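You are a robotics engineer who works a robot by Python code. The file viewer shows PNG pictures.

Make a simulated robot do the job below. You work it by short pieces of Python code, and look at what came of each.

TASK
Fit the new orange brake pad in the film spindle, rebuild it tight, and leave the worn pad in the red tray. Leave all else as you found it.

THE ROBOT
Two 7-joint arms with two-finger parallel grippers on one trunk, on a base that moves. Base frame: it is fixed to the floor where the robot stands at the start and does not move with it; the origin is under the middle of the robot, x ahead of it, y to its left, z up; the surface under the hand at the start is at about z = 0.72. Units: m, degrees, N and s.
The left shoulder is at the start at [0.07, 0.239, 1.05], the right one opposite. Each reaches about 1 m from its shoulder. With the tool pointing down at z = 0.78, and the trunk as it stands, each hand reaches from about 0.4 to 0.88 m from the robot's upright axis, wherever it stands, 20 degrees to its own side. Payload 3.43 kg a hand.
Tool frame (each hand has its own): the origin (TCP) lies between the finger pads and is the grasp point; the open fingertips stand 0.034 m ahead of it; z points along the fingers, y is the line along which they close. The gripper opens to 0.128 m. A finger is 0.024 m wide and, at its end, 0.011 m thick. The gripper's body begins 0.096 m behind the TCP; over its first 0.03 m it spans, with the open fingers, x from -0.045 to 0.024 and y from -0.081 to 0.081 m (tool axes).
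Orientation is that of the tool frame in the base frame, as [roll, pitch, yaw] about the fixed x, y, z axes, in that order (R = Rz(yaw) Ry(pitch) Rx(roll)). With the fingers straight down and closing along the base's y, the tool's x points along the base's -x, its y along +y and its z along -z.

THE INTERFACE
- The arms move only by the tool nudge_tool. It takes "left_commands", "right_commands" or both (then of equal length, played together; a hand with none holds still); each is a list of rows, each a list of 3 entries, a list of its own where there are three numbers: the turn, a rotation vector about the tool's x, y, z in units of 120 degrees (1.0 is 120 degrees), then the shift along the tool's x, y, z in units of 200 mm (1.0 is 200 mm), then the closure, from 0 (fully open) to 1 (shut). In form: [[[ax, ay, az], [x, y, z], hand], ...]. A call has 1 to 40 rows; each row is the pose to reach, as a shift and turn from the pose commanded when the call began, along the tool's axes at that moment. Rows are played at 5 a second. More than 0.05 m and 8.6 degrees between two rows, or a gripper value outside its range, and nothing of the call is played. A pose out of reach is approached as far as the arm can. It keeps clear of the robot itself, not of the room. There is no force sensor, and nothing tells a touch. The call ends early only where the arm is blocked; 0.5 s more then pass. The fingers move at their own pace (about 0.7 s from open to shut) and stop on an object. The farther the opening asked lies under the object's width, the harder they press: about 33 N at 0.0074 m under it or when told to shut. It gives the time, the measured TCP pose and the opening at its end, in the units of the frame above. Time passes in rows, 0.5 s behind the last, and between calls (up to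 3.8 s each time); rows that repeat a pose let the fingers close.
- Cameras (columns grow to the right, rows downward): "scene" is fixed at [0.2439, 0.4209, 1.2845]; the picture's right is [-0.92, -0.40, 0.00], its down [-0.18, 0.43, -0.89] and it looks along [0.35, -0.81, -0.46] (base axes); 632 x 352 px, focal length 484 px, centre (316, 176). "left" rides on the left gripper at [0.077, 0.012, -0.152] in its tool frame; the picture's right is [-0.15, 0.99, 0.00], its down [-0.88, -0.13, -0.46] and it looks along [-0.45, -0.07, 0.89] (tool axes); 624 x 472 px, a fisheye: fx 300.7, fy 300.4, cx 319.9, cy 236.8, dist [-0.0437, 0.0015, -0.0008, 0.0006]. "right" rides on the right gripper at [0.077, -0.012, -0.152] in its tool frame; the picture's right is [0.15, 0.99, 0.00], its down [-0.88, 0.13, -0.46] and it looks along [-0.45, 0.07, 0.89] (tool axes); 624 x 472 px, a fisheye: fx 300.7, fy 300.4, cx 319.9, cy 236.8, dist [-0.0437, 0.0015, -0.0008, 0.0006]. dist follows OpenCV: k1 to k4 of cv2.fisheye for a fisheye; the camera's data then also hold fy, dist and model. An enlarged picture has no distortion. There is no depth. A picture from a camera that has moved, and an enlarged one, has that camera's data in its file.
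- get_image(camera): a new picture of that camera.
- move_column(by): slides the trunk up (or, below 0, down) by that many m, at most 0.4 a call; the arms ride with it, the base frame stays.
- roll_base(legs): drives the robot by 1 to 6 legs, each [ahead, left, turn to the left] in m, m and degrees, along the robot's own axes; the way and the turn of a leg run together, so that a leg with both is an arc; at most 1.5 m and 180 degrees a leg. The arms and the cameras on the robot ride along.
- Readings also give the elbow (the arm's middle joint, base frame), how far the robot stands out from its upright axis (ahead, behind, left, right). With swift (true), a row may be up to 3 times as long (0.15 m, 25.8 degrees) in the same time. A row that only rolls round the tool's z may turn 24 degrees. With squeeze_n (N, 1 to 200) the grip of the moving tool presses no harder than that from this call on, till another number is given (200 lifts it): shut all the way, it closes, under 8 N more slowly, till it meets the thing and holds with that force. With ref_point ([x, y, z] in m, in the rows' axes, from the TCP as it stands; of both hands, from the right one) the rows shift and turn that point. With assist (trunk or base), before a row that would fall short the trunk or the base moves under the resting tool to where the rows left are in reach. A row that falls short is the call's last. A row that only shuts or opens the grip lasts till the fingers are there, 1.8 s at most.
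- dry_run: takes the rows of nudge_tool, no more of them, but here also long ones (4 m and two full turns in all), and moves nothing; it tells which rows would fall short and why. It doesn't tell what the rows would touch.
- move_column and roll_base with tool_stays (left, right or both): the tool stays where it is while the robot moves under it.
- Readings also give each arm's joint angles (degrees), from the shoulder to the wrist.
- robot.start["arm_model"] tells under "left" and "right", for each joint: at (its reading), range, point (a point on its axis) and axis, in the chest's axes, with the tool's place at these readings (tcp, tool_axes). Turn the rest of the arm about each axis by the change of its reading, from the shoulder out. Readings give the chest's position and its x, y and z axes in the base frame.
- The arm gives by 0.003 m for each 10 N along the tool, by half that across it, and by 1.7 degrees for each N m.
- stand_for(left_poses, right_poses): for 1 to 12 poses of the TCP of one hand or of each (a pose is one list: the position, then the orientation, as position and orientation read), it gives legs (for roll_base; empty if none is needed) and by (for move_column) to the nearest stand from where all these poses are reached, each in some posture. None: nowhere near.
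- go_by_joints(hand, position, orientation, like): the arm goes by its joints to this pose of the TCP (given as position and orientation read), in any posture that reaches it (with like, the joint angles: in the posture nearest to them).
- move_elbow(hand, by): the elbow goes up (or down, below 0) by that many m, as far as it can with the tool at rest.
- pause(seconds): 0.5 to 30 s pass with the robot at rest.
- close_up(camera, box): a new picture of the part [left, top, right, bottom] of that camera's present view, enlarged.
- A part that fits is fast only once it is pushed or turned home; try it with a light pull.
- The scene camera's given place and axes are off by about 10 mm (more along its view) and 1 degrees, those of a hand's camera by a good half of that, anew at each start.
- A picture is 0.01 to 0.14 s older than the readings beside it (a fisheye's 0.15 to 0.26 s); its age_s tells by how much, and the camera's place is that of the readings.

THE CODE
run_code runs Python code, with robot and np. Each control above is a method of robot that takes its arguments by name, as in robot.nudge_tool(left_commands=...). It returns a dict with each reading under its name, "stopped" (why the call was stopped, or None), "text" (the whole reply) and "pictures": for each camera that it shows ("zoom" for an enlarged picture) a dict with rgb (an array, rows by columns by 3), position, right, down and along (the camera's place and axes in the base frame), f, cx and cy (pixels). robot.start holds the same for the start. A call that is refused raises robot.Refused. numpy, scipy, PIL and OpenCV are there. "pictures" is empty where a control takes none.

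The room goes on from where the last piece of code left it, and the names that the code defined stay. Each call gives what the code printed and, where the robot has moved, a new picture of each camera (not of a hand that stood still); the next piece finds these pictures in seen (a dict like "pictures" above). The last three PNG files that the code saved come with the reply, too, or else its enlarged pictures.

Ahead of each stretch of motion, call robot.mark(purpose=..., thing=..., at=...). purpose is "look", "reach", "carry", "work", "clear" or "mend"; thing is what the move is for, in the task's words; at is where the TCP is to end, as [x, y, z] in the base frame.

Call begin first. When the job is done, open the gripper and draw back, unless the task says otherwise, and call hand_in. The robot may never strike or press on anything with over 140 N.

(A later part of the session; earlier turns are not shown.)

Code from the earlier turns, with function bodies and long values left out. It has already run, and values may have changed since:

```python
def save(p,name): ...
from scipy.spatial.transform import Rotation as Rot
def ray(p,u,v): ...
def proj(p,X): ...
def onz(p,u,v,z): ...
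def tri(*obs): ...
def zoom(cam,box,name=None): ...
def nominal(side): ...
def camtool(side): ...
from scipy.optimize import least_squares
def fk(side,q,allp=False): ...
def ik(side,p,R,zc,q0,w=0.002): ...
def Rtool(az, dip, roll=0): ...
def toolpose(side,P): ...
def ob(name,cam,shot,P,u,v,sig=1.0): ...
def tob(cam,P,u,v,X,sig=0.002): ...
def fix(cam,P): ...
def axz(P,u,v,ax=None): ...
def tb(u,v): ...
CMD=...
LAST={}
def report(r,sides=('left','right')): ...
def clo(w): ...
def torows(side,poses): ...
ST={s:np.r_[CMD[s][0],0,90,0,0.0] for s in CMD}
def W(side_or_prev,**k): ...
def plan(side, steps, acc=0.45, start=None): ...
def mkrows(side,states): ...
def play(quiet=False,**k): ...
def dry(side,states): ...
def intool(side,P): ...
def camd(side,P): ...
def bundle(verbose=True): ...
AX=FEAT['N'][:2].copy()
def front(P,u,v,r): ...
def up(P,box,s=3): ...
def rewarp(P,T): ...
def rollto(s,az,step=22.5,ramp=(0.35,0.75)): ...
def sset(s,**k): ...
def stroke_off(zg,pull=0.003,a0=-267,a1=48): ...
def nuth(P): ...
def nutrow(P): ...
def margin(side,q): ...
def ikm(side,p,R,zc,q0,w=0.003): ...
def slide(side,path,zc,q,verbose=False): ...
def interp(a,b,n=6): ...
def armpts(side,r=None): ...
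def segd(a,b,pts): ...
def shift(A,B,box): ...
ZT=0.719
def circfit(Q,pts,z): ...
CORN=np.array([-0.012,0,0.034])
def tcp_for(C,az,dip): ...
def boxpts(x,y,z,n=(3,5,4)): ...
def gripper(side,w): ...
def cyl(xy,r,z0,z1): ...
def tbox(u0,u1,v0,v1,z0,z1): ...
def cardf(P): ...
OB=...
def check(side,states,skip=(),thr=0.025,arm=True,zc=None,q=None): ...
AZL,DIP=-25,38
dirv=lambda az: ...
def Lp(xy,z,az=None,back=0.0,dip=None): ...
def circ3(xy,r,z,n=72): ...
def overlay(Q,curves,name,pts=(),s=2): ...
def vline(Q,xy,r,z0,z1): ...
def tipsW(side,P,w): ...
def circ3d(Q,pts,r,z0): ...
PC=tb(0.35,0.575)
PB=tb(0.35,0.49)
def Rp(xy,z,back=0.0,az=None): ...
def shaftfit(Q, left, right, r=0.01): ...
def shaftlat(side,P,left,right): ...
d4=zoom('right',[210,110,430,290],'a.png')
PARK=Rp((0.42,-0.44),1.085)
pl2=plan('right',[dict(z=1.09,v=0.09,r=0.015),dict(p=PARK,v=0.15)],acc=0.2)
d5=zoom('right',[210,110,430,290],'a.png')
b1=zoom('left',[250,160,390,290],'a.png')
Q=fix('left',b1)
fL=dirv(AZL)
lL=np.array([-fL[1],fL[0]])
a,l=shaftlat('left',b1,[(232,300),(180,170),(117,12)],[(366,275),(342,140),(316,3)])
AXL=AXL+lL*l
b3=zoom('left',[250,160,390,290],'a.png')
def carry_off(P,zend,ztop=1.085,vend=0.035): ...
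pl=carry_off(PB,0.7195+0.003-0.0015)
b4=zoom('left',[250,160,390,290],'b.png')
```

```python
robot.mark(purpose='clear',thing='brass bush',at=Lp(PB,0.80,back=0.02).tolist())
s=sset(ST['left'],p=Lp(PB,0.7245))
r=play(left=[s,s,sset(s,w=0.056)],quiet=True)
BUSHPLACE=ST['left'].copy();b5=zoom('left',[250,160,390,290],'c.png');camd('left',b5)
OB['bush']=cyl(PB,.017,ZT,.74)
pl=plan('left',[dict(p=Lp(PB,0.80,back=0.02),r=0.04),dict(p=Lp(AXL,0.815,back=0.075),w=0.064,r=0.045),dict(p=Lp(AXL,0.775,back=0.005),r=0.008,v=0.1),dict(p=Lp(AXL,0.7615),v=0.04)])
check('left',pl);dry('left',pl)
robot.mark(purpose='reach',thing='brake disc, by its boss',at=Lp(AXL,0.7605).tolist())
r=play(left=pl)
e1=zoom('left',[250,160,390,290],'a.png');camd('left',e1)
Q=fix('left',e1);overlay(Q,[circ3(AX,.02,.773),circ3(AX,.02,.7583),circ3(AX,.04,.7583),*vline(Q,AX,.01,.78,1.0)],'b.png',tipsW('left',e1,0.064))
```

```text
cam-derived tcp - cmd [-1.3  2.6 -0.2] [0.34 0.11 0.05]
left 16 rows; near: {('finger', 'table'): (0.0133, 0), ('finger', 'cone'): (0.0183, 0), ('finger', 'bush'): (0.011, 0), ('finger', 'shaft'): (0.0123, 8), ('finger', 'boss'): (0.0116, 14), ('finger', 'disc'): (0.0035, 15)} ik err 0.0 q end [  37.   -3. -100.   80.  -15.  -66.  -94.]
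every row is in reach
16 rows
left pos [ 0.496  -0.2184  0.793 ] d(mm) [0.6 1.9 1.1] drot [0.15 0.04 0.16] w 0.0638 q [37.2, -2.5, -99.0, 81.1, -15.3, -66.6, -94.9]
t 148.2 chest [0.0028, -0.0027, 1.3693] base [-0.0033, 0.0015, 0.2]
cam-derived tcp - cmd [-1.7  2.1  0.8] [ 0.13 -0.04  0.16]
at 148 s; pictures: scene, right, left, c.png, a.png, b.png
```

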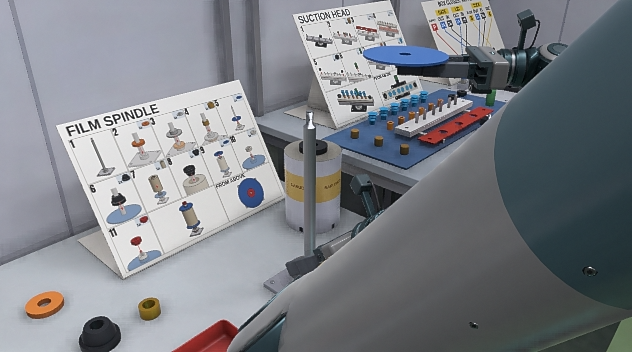

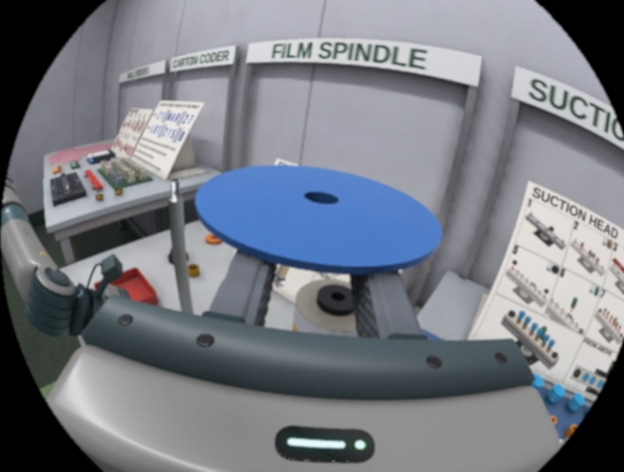

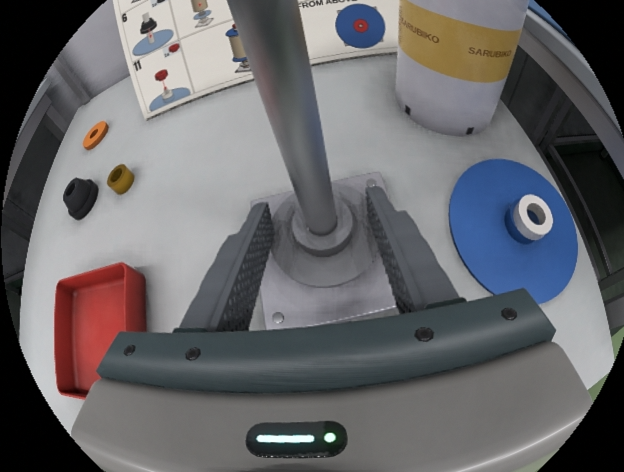

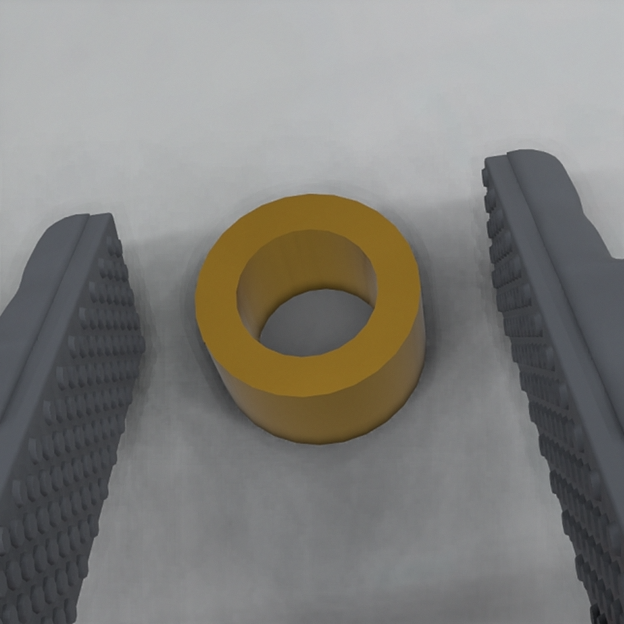

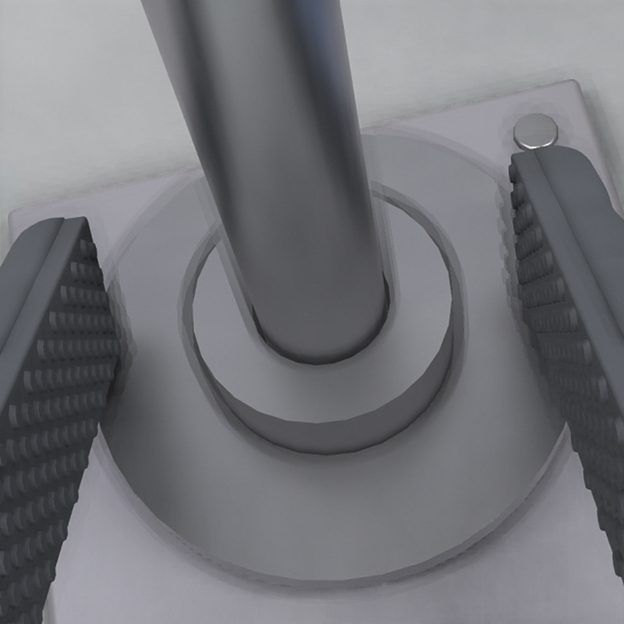

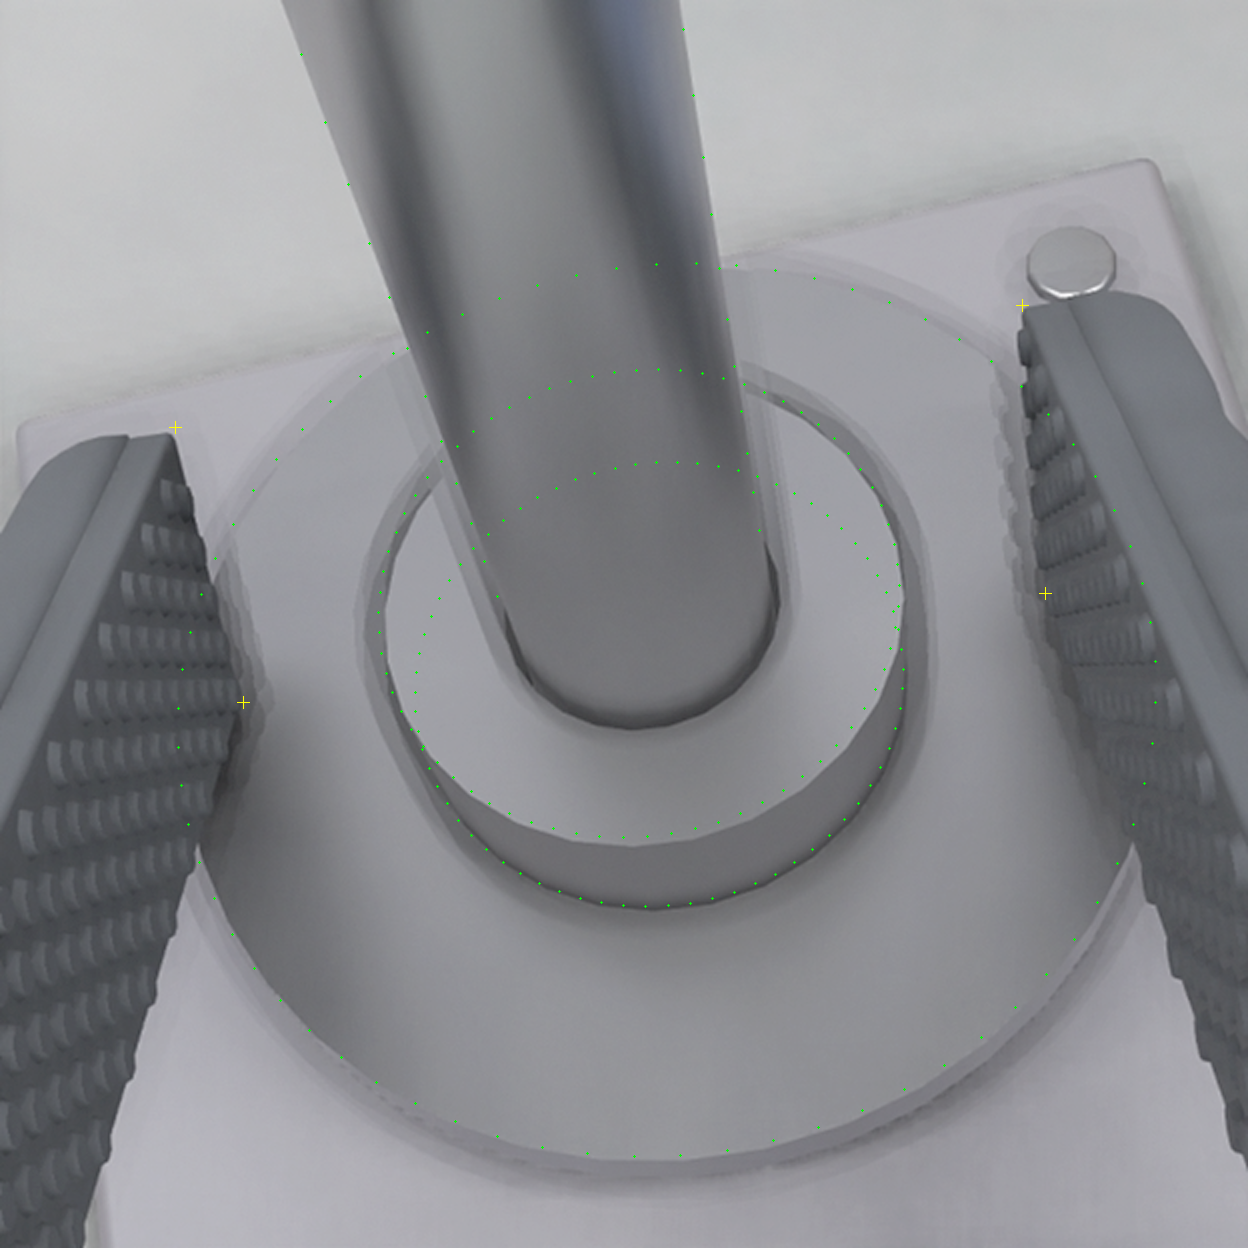

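```python
a,l=shaftlat('left',e1,[(250,300),(200,165),(142,3)],[(383,270),(361,135),(340,3)])
assert abs(l)<0.003
AXL=AXL+lL*l*0.8;print(AXL)
s=sset(ST['left'],p=Lp(AXL,0.7598),w=0.054)
r=play(left=[s,s,sset(s,w=0)])
DISCGRIP=ST['left'].copy();e3=zoom('left',[250,160,390,290],'a.png');camd('left',e3)
assert 0.037<LAST['left_grip_width']<0.042
PD=tb(0.35,0.40)
pl=carry_off(PD,0.7195+0.7598-0.7533-0.001)
OB.pop('disc');OB['boss']=cyl(AX,.028,.73,.753)
check('left',pl);dry('left',pl)
robot.mark(purpose='carry',thing='brake disc to the table',at=pl[-1][:3].tolist())
r=play(left=pl)
e4=zoom('left',[250,160,390,290],'b.png');camd('left',e4)
```

```text
dist by width 0.0907 known 0.0915 shaft seen at [ 0.5102 -0.2269]  ahead of tcp 0.0187 left of tcp -0.0009
[ 0.5108 -0.2283]
3 rows
left pos [ 0.495  -0.22    0.7913] d(mm) [-0.1  0.9  1.1] drot [0.29 0.19 0.24] w 0.0391 q [37.2, -2.6, -99.0, 80.9, -15.0, -66.5, -95.1]
t 149.3 chest [0.0027, -0.0027, 1.3693] base [-0.0033, 0.0015, 0.2]
cam-derived tcp - cmd [-1.   1.2  1.1] [0.12 0.23 0.03]
left 34 rows; near: {('finger', 'shaft'): (0.0064, 13), ('finger', 'boss'): (0.0127, 0), ('body', 'shaft'): (0.0196, 22), ('finger', 'table'): (0.006, 33)} ik err 0.0 q end [ 45.  -1. -94.  55.  -9. -37. -96.]
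every row is in reach
34 rows
left pos [ 0.6829 -0.1312  0.7577] d(mm) [-0.3  3.3  2.3] drot [0.15 0.04 0.06] w 0.0391 q [40.6, 0.4, -83.6, 57.0, -9.9, -36.6, -107.0]
t 156.5 chest [0.0031, -0.0031, 1.3691] base [-0.0033, 0.0015, 0.2]
cam-derived tcp - cmd [-1.7  1.6  1.5] [ 0.25  0.2  -0.04]
at 157 s; pictures: scene, left, a.png, b.png
```

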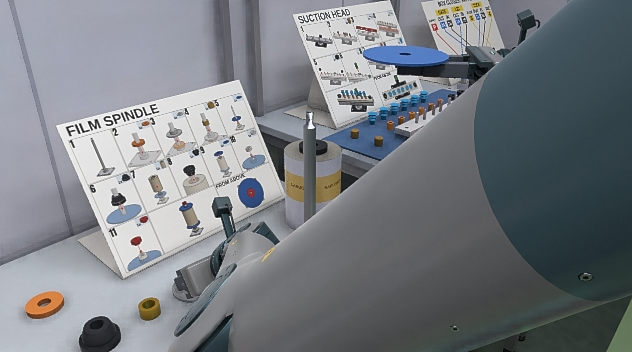

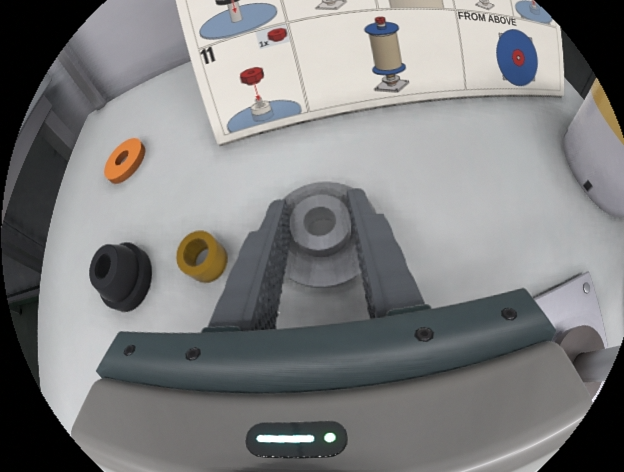

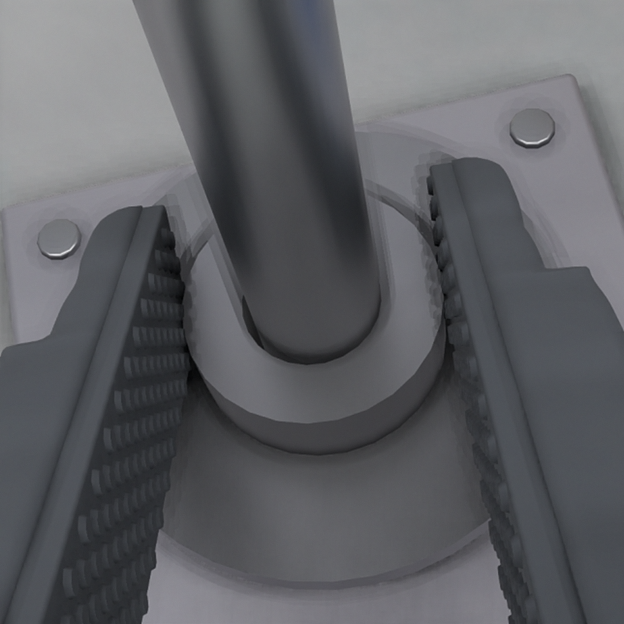

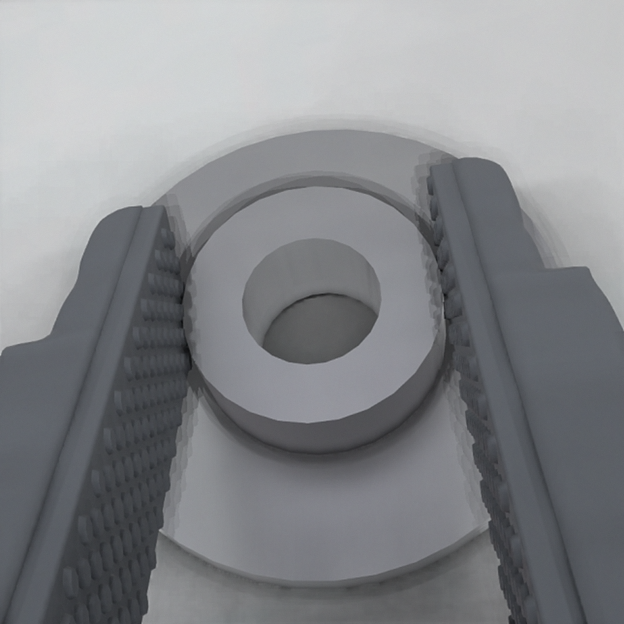

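```python
robot.mark(purpose='clear',thing='brake disc',at=Lp(PD,0.78,back=0.03).tolist())
s=sset(ST['left'],d=[0,0,0.0005])
r=play(left=[sset(s,w=0.058)],quiet=True)
DISCPLACE=ST['left'].copy();e5=zoom('left',[250,160,390,290],'c.png');camd('left',e5);print(shift(e4,e5,(230,200,400,460)))
OB['disc2']=cyl(PD,.04,ZT,.7245)
pl=plan('left',[dict(p=Lp(PD,0.775,back=0.02),r=0.025),dict(p=Lp(PD,0.80,back=0.20),r=0.05),dict(p=Lp(AXL,0.79,back=0.085),w=0.084,r=0.035),dict(p=Lp(AXL,0.76,back=0.005),r=0.008,v=0.1),dict(p=Lp(AXL,0.744),v=0.04)])
check('left',pl);dry('left',pl)
robot.mark(purpose='reach',thing='worn brake pad',at=Lp(AXL,0.741).tolist())
r=play(left=pl)
w1=zoom('left',[250,160,390,290],'a.png');camd('left',w1)
Q=fix('left',w1);overlay(Q,[circ3(AX,.029,.7533),circ3(AX,.029,.7433),*vline(Q,AX,.01,.76,1.0)],'b.png',tipsW('left',w1,0.084))
```

```text
cam-derived tcp - cmd [-1.7  2.4  0.6] [ 0.24  0.25 -0.1 ]
(1.27, 0.41, 0.98)
left 17 rows; near: {('finger', 'table'): (0.014, 0), ('finger', 'disc2'): (0.0085, 0), ('finger', 'boss'): (0.0129, 15), ('finger', 'plate'): (0.014, 16)} ik err 0.0 q end [  28.   -3.  -88.   77.  -22.  -61. -104.]
every row is in reach
17 rows
left pos [ 0.4937 -0.2194  0.7751] d(mm) [-1.4  1.5  0.7] drot [0.1  0.06 0.28] w 0.0846 q [27.9, -2.6, -87.5, 77.7, -22.3, -60.9, -104.5]
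t 161.2 chest [0.0036, -0.0028, 1.3703] base [-0.0033, 0.0015, 0.2]
cam-derived tcp - cmd [-1.5  3.   0.8] [0.21 0.14 0.17]
at 161 s; pictures: scene, left, c.png, a.png, b.png
```

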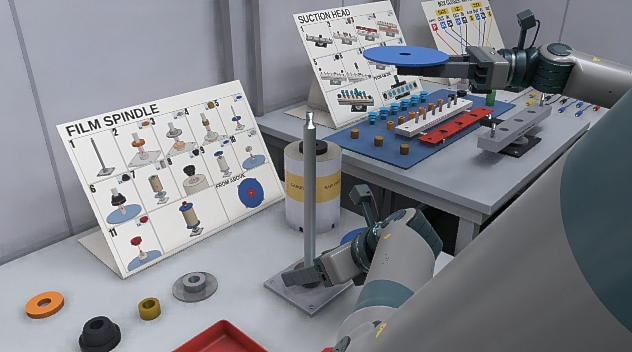

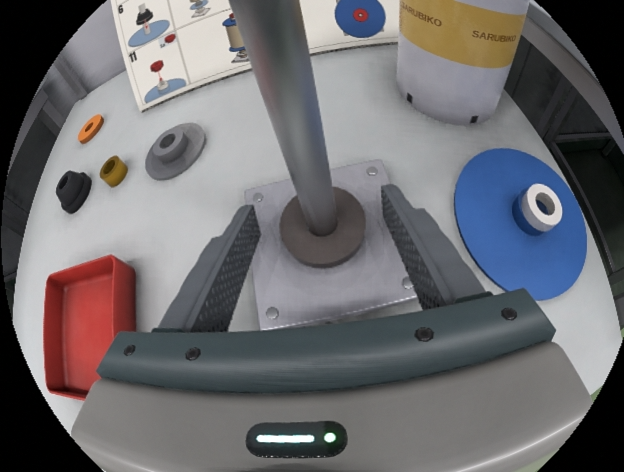

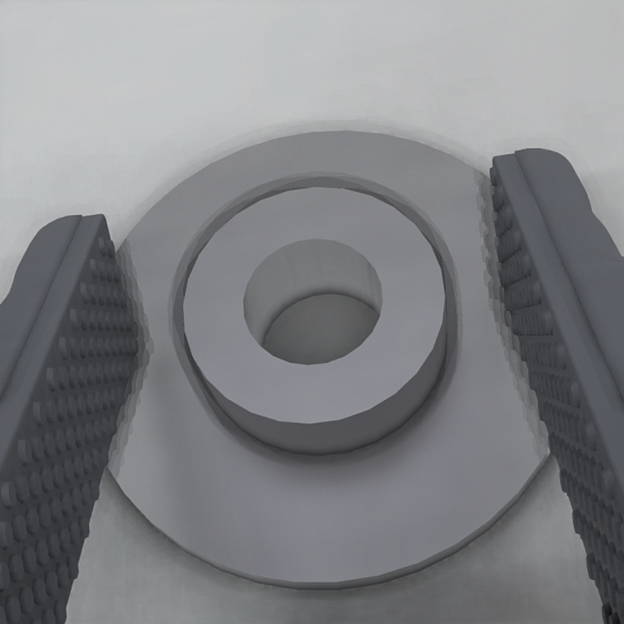

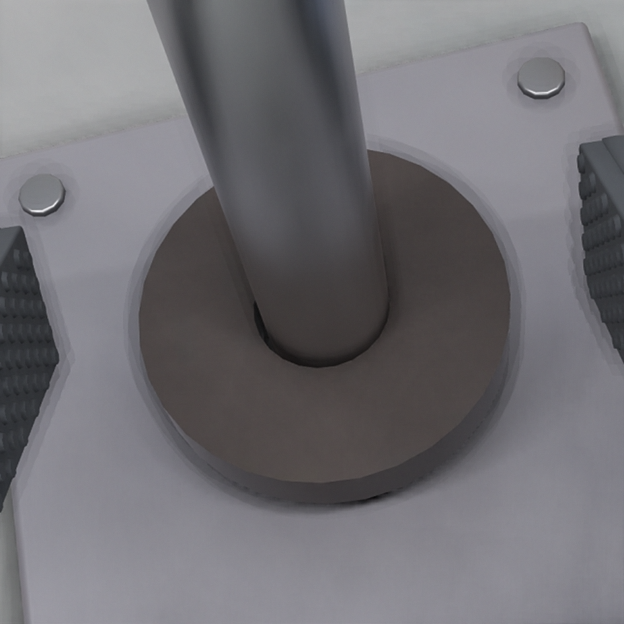

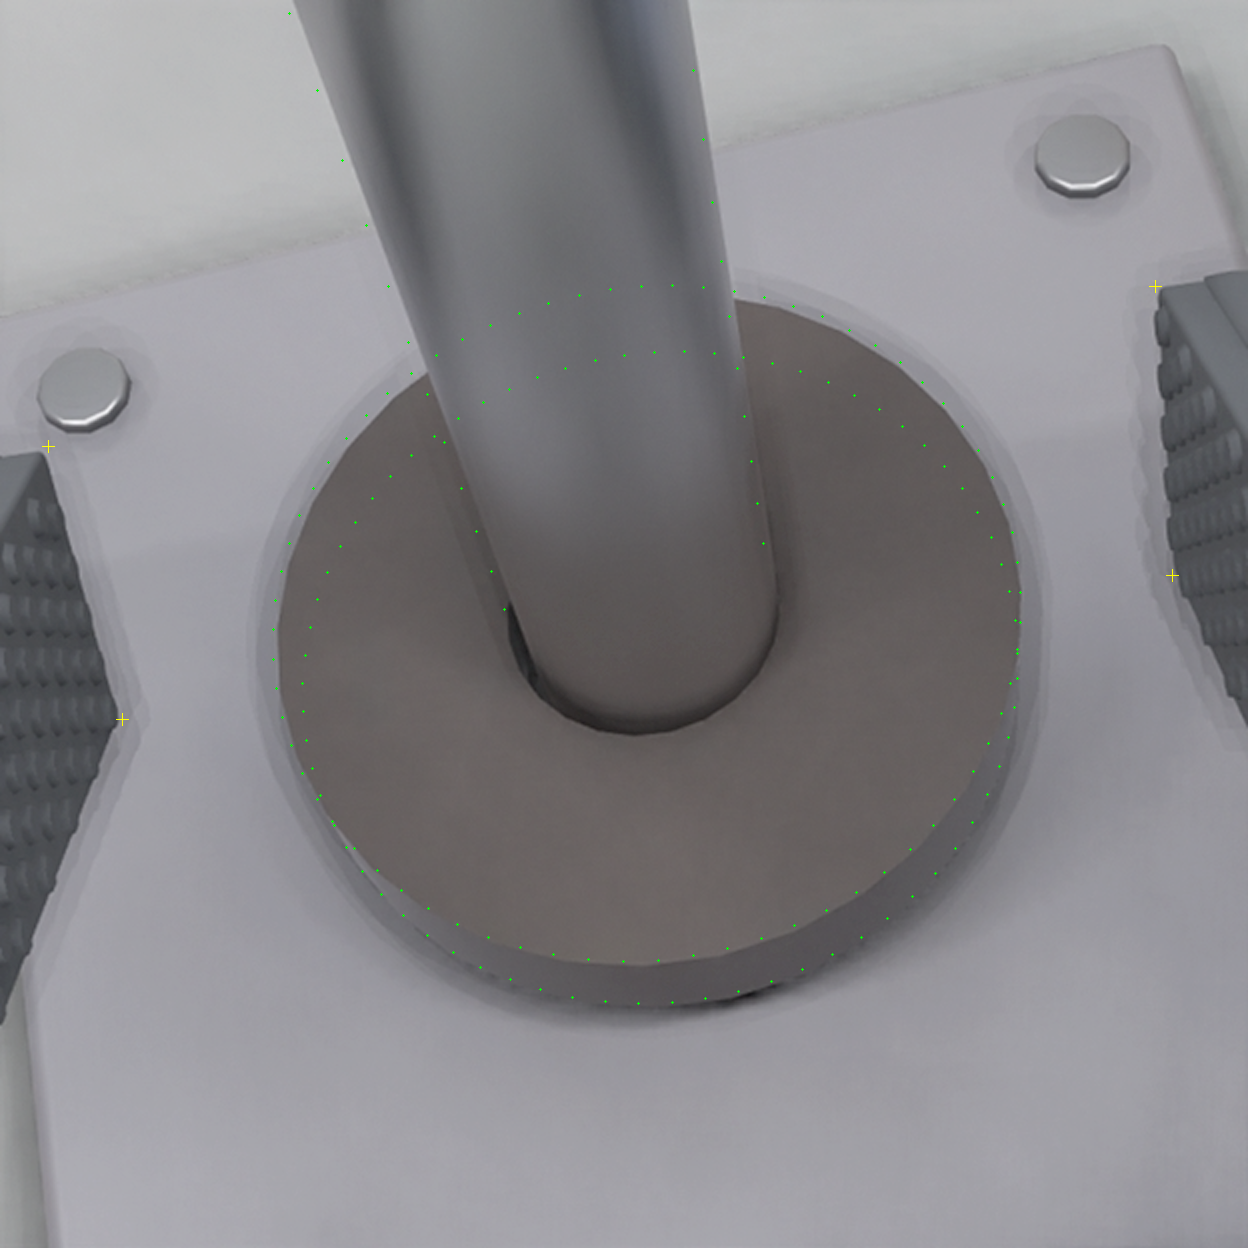

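```python
a,l=shaftlat('left',w1,[(254,295),(205,155),(149,3)],[(386,270),(366,135),(345,3)])
assert abs(l)<0.003
AXL=AXL+lL*l*0.8;print(AXL)
s=sset(ST['left'],p=Lp(AXL,0.7435),w=0.072)
r=play(left=[s,s,sset(s,w=0)])
PADGRIP=ST['left'].copy();w3=zoom('left',[250,160,390,290],'a.png');camd('left',w3)
assert 0.053<LAST['left_grip_width']<0.060
PT=tb(0.158,0.503)
OB.pop('tray');OB['boss']=cyl(AX,.02,.73,.7433)
OB.update(trayN=tbox(.084,.09,.435,.572,ZT,.755),trayF=tbox(.217,.223,.435,.572,ZT,.755),trayR=tbox(.084,.223,.435,.441,ZT,.755),trayL=tbox(.084,.223,.566,.572,ZT,.755))
pl=plan('left',[dict(p=Lp(AXL,1.0),v=0.1,r=0.01),dict(p=Lp(AXL,1.097),v=0.1,r=0.02),dict(p=Lp(AXL+0.55*(PT-AXL),1.09),r=0.06),dict(p=Lp(PT,0.87,az=-19),az=-19,r=0.07),dict(p=Lp(PT,0.755,az=-19),r=0.005),dict(p=Lp(PT,0.7245,az=-19),v=0.035)],acc=0.3)
check('left',pl);dry('left',pl)
robot.mark(purpose='carry',thing='worn brake pad to the red tray',at=pl[-1][:3].tolist())
r=play(left=pl)
w4=zoom('left',[180,100,460,330],'b.png');camd('left',w4)
```

```text
dist by width 0.0916 known 0.0911 shaft seen at [ 0.51   -0.2274]  ahead of tcp 0.0189 left of tcp -0.0016
[ 0.5103 -0.2294]
3 rows
left pos [ 0.4936 -0.2202  0.774 ] d(mm) [-0.9  1.8  0.1] drot [0.29 0.19 0.24] w 0.0565 q [27.9, -2.9, -87.5, 77.5, -22.2, -60.9, -104.6]
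t 162.4 chest [0.0036, -0.0028, 1.3703] base [-0.0033, 0.0015, 0.2]
cam-derived tcp - cmd [-2.2  2.5  1.6] [0.33 0.3  0.22]
left 36 rows; near: {('finger', 'plate'): (0.0196, 0), ('finger', 'shaft'): (0.0051, 0), ('finger', 'boss'): (0.0063, 0), ('finger', 'table'): (0.0055, 35), ('finger', 'trayN'): (0.0185, 35)} ik err 0.0 q end [  43.   23. -107.   94.  -20.  -61.  -80.]
every row is in reach
STOPPED stopped in row 9 (left hand): the arm was blocked; the commanded pose is now the measured one
time_s: 164.6
left_position: [0.493, -0.2202, 0.8654]
left_orientation: [180.0, -49.0, -23.7]
left_grip_width: 0.0196
left_joint angles: [31.8, -2.0, -84.4, 92.7, -12.9, -75.4, -112.9]
left_elbow: [0.2991, 0.1933, 1.0112]
right_position: [0.4018, -0.4465, 1.087]
right_orientation: [-53.8, -89.7, -108.1]
right_grip_width: 0.0388
right_joint angles: [-39.4, 24.0, 36.3, 127.0, -66.4, 30.3, -71.5]
right_elbow: [-0.1538, -0.4328, 1.0598]
left joints allow a turn about the tool's z of: [120.0, -60.0]
trunk travel left (down, up): [-0.849, 0.091]
robot x, y, heading: [-0.0032, 0.0016, 0.2]
stands out: [0.532, 0.299, 0.299, 0.578]
chest position: [0.0037, -0.0037, 1.3708]
chest axes: [[1.0, 0.0002, -0.0029], [-0.0002, 1.0, 0.003], [0.0029, -0.0029, 1.0]]
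stopped in row 9 (left hand): the arm was blocked; the commanded pose is now the measured one
left pos [ 0.493  -0.2202  0.8654] d(mm) [-1.5  1.8 91.5] drot [1.24 2.73 1.3 ] w 0.0196 q [31.8, -2.0, -84.4, 92.7, -12.9, -75.4, -112.9]
t 164.6 chest [0.0037, -0.0037, 1.3708] base [-0.0032, 0.0016, 0.2]
Traceback (most recent call last):
  File "code57", line 15, in <module>
    r=play(left=pl)
  File "code16", line 62, in play
    report(r,tuple(st));raise RuntimeError('stopped')
                        ^^^^^^^^^^^^^^^^^^^^^^^^^^^^^
RuntimeError: stopped
at 165 s; pictures: scene, left, a.png
```

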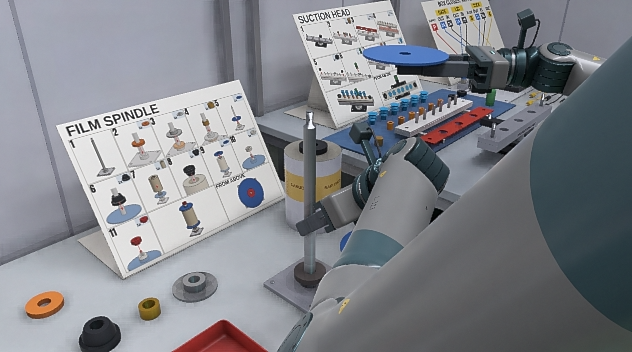

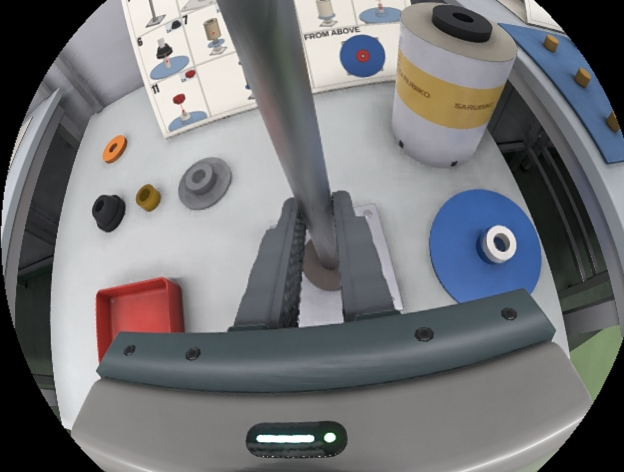

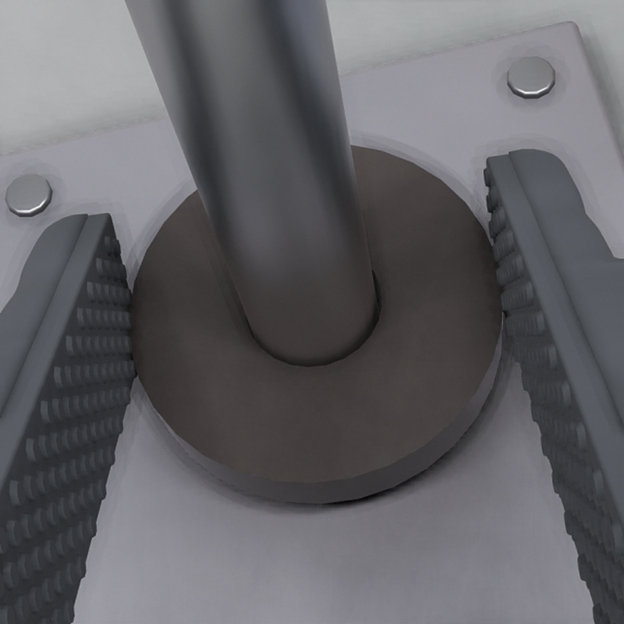

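```python
m1=zoom('scene',[275,245,345,300],'a.png');m2=zoom('left',[270,170,370,310],'b.png');camd('left',m2)
t,Rt=toolpose('left',m2);print(t,Rot.from_matrix(Rt).as_euler('xyz',degrees=True))
overlay(fix('scene',m1),[circ3(AX,.029,.7533),circ3(AX,.029,.7433)],'c.png')
```

```text
cam-derived tcp - cmd [-1.2  2.8 92.2] [1.29 2.68 1.21]
[ 0.4933 -0.2193  0.8661] [-179.8908  -49.0244  -23.8734]
at 165 s; pictures: a.png, b.png, c.png
```

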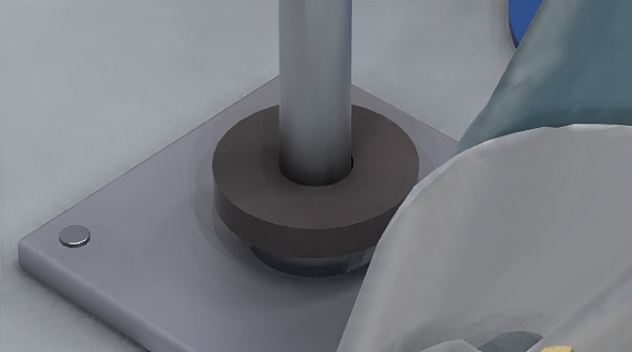

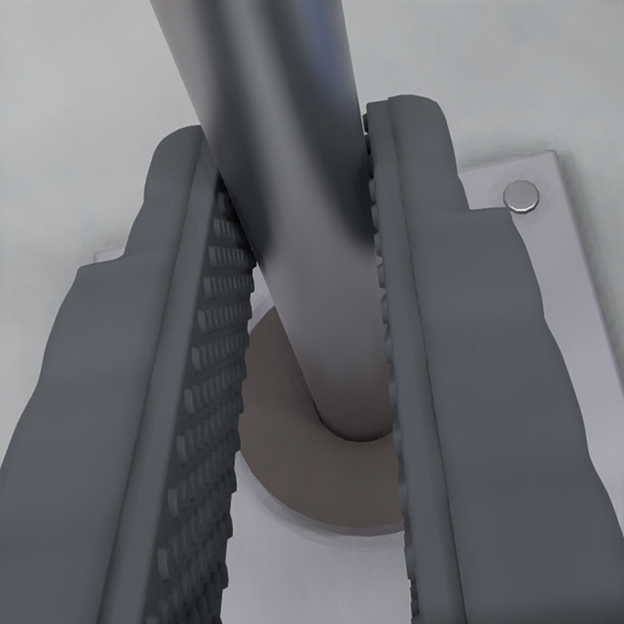

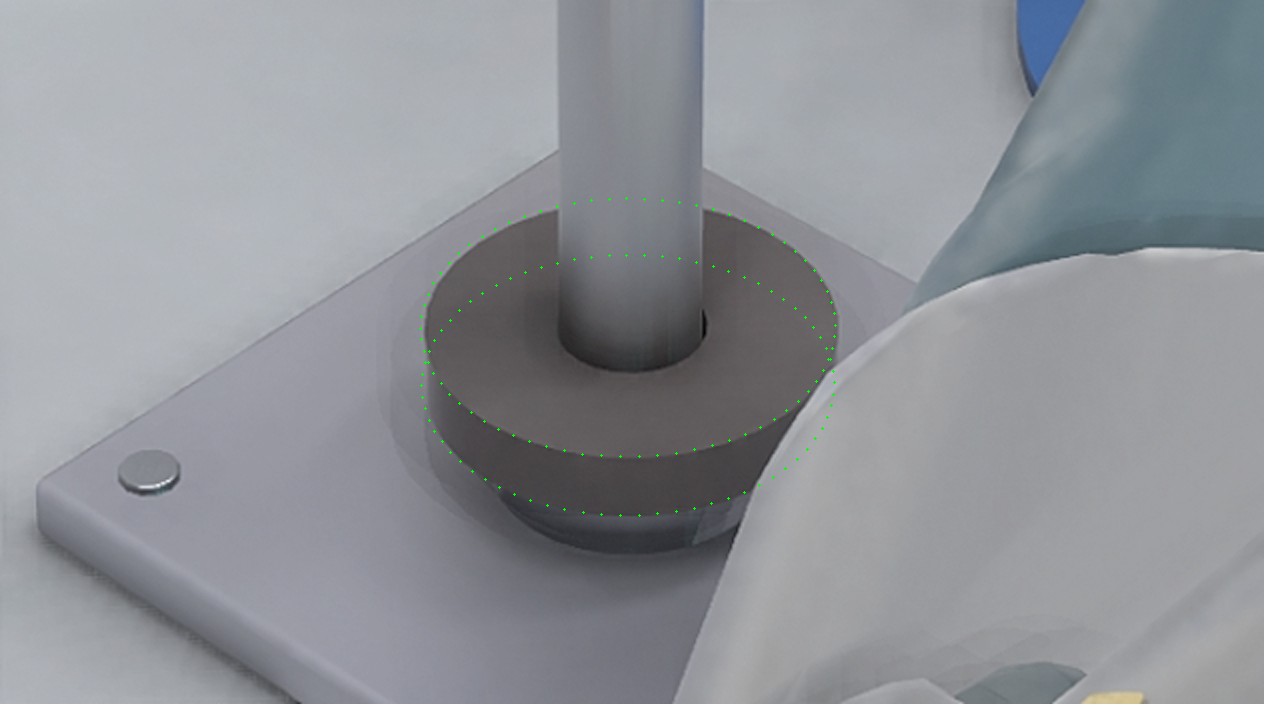

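```python
robot.mark(purpose='mend',thing='worn brake pad that slipped: let go of the shaft and grip it deeper',at=Lp(AXL,0.734).tolist())
r=robot.nudge_tool(left_commands=[[[0,0,0],[0,0,0],clo(0.08)]]);print(r['text'])
m3=zoom('left',[250,160,390,290],'a.png');t,Rt=toolpose('left',m3);print(t,Rot.from_matrix(Rt).as_euler('xyz',degrees=True))
def resync(side,r,P,off,droff,g):
    t,Rt=toolpose(side,P);R2=Rot.from_euler('xyz',r[side+'_orientation'],degrees=True)
    Rm=(Rot.from_rotvec(-np.radians(droff))*Rot.from_matrix([Rt,R2.as_matrix()]).mean()).as_matrix()
    s=least_squares(lambda x:Rot.from_matrix(Rtool(*x)@Rm.T).as_rotvec(),ST[side][3:6])
    ST[side]=np.r_[(t+r[side+'_position'])/2-off,s.x,g];CMD[side]=[ST[side][:3].copy(),Rtool(*s.x),g];LAST.update(r);print(ST[side])
resync('left',r,m3,np.array([-0.0011,0.0019,0.0006]),[0.16,0.14,0.1],clo(0.08))
```

```text
time_s: 166.3
left_position: [0.49, -0.2181, 0.8678]
left_orientation: [-178.4, -50.3, -24.5]
left_grip_width: 0.0798
left_joint angles: [31.4, -2.3, -85.1, 92.7, -15.1, -76.5, -112.2]
left_elbow: [0.2946, 0.1886, 1.0084]
right_position: [0.4015, -0.4465, 1.0868]
right_orientation: [-51.4, -89.8, -110.5]
right_grip_width: 0.0388
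right_joint angles: [-39.3, 24.3, 36.2, 126.8, -66.5, 30.2, -71.3]
right_elbow: [-0.1515, -0.4305, 1.06]
left joints allow a turn about the tool's z of: [120.0, -60.0]
trunk travel left (down, up): [-0.849, 0.091]
robot x, y, heading: [-0.0033, 0.0015, 0.2]
stands out: [0.541, 0.299, 0.299, 0.577]
chest position: [0.0021, -0.0027, 1.3702]
chest axes: [[1.0, 0.0, -0.0015], [0.0, 1.0, 0.0019], [0.0015, -0.0019, 1.0]]
[ 0.4894 -0.2181  0.8665] [-178.2832  -50.1809  -24.4594]
[  0.4908  -0.22     0.8665 -22.5011  39.5492 181.2566   0.375 ]
at 166 s; pictures: scene, left, a.png
```

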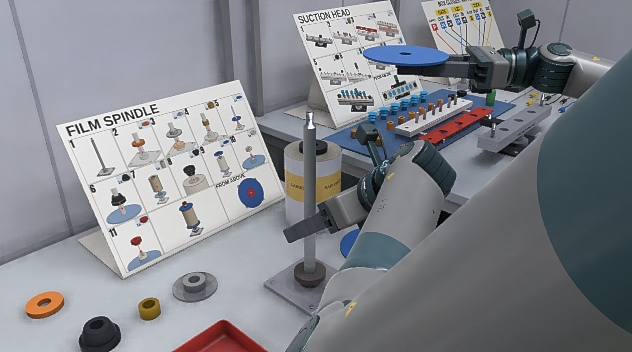

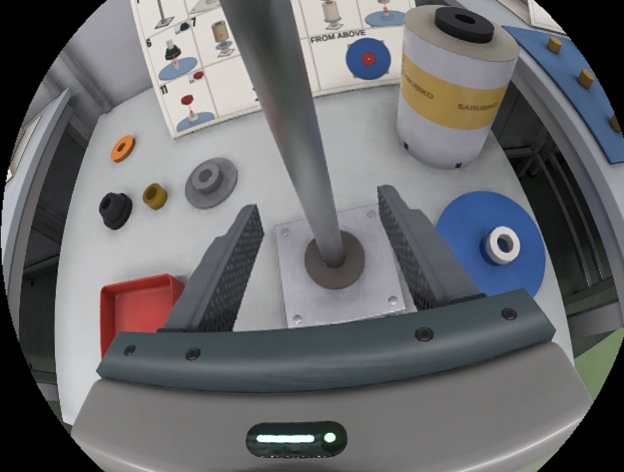

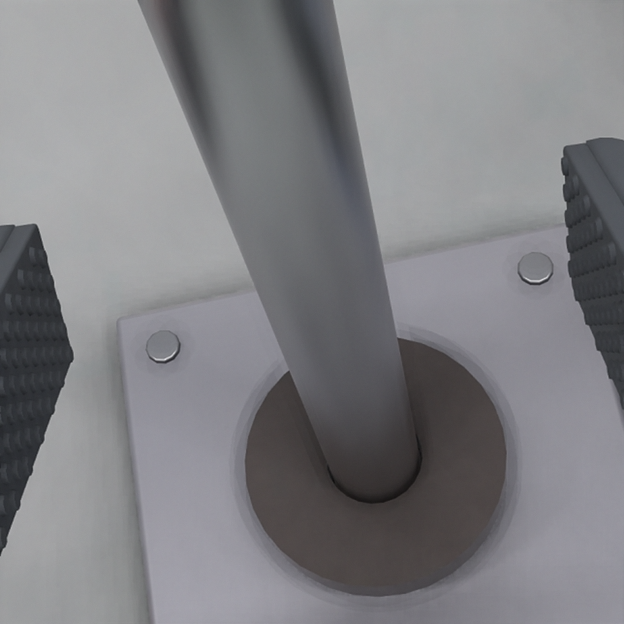

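```python
AXL=np.array([0.5105,-0.2290])
pl=plan('left',[dict(p=Lp(AXL,0.76,back=-0.003),az=AZL,dip=DIP,roll=180,v=0.1,r=0.005),dict(p=Lp(AXL,0.7335,back=-0.003),v=0.04)]);check('left',pl)
r=play(left=pl)
m4=zoom('left',[250,160,390,290],'a.png');camd('left',m4)
Q=fix('left',m4);overlay(Q,[circ3(AX,.029,.7533),circ3(AX,.029,.7433),*vline(Q,AX,.01,.76,1.0)],'b.png',tipsW('left',m4,0.08))
m5=zoom('scene',[265,240,345,300],'c.png')
```

```text
left 8 rows; near: {('finger', 'boss'): (0.0181, 7), ('finger', 'plate'): (0.0035, 7), ('finger', 'table'): (0.0145, 7)} ik err 0.0 q end [  28.   -4.  -88.   74.  -23.  -59. -103.]
8 rows
left pos [ 0.4965 -0.2186  0.7645] d(mm) [-0.9  4.3  0.6] drot [ 0.11 -0.05 -0.04] w 0.0798 q [27.9, -3.1, -88.1, 75.2, -23.0, -58.9, -103.2]
t 168.3 chest [0.0021, -0.0027, 1.3702] base [-0.0033, 0.0015, 0.2]
cam-derived tcp - cmd [-1.3  3.8 -0.7] [ 0.04 -0.02 -0.11]
at 168 s; pictures: scene, left, a.png, b.png, c.png
```

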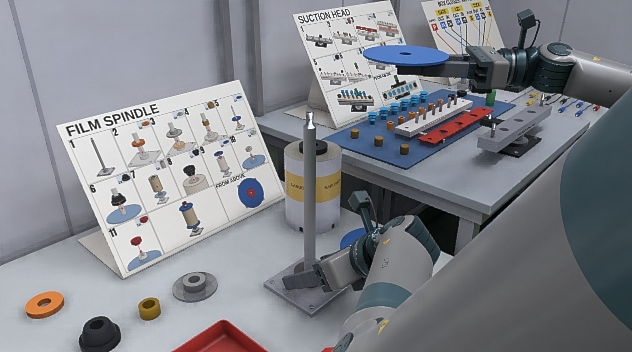

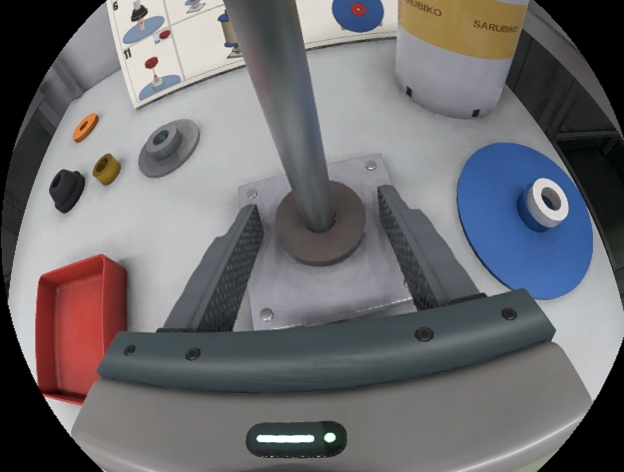

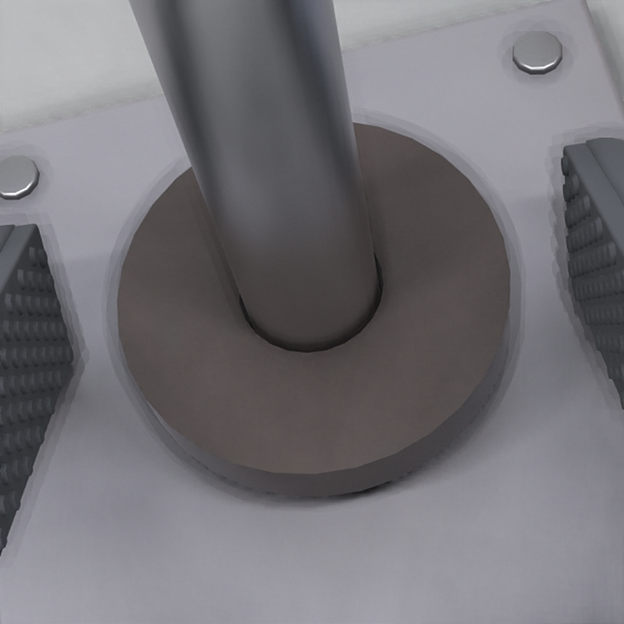

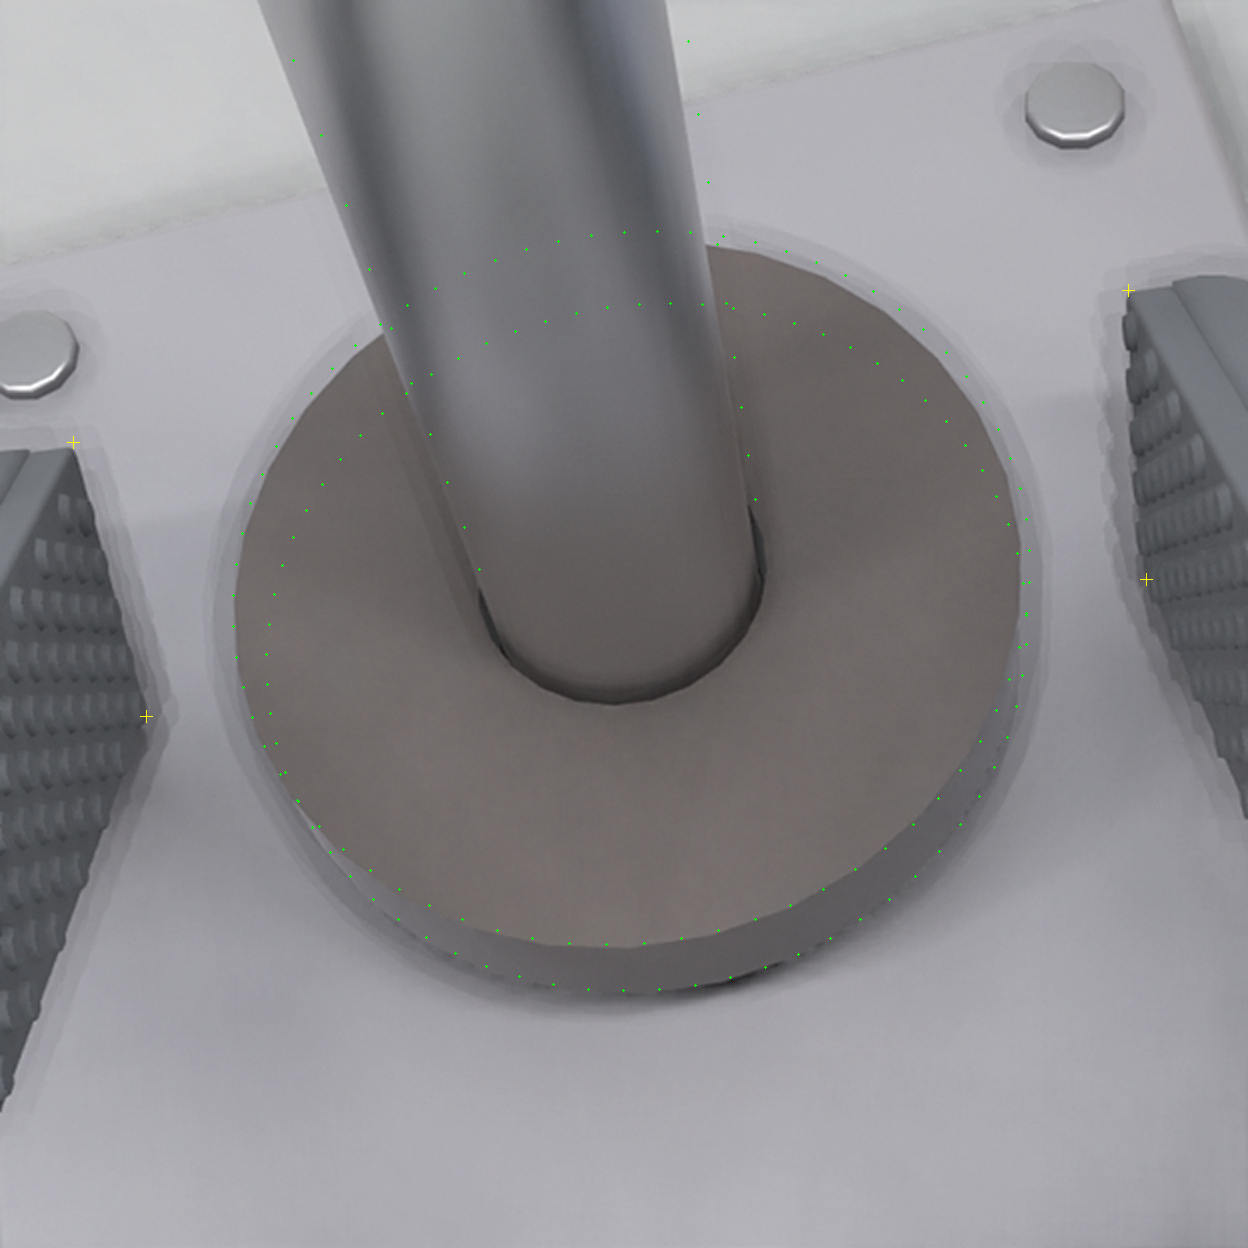

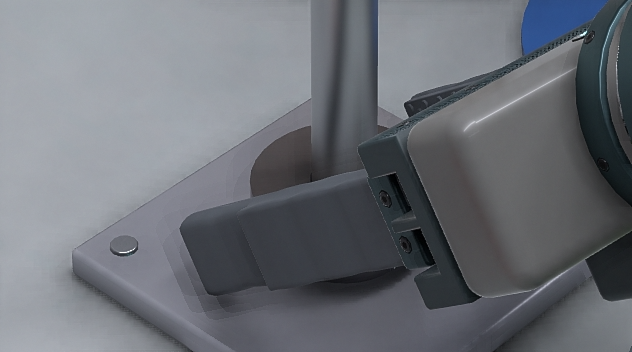

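```python
a,l=shaftlat('left',m4,[(238,285),(186,150),(130,3)],[(375,255),(354,125),(333,3)])
assert abs(l)<0.003
AXL=AXL+lL*l;print(AXL)
s=sset(ST['left'],p=Lp(AXL,0.7335,back=-0.003),w=0.07)
r=play(left=[s,s,sset(s,w=0)])
m6=zoom('left',[250,160,390,290],'a.png');camd('left',m6)
r=play(left=plan('left',[dict(p=Lp(AXL,0.7835,back=-0.003),v=0.035)],acc=0.1))
m7=zoom('left',[250,160,390,290],'b.png');camd('left',m7);m8=zoom('scene',[265,210,345,270],'c.png')
```

```text
dist by width 0.0896 known 0.0888 shaft seen at [ 0.5104 -0.2263]  ahead of tcp 0.0159 left of tcp -0.0004
[ 0.5103 -0.2294]
3 rows
left pos [ 0.4946 -0.2208  0.7632] d(mm) [-2.7  2.5 -0.7] drot [ 0.31  0.08 -0.19] w 0.0564 q [27.9, -3.2, -88.1, 75.2, -22.7, -59.1, -103.4]
t 170.0 chest [0.002, -0.0027, 1.3702] base [-0.0033, 0.0015, 0.2]
cam-derived tcp - cmd [-3.6  1.8 -0.2] [ 0.31  0.25 -0.12]
9 rows
left pos [ 0.4965 -0.2207  0.8156] d(mm) [-0.8  2.6  1.7] drot [ 0.35  0.17 -0.09] w 0.0564 q [29.9, -1.9, -87.0, 84.4, -18.7, -66.1, -108.0]
t 172.4 chest [0.0022, -0.0027, 1.3702] base [-0.0033, 0.0015, 0.2]
cam-derived tcp - cmd [-1.6  3.5  0.5] [ 0.39  0.16 -0.14]
at 172 s; pictures: scene, left, a.png, b.png, c.png
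```

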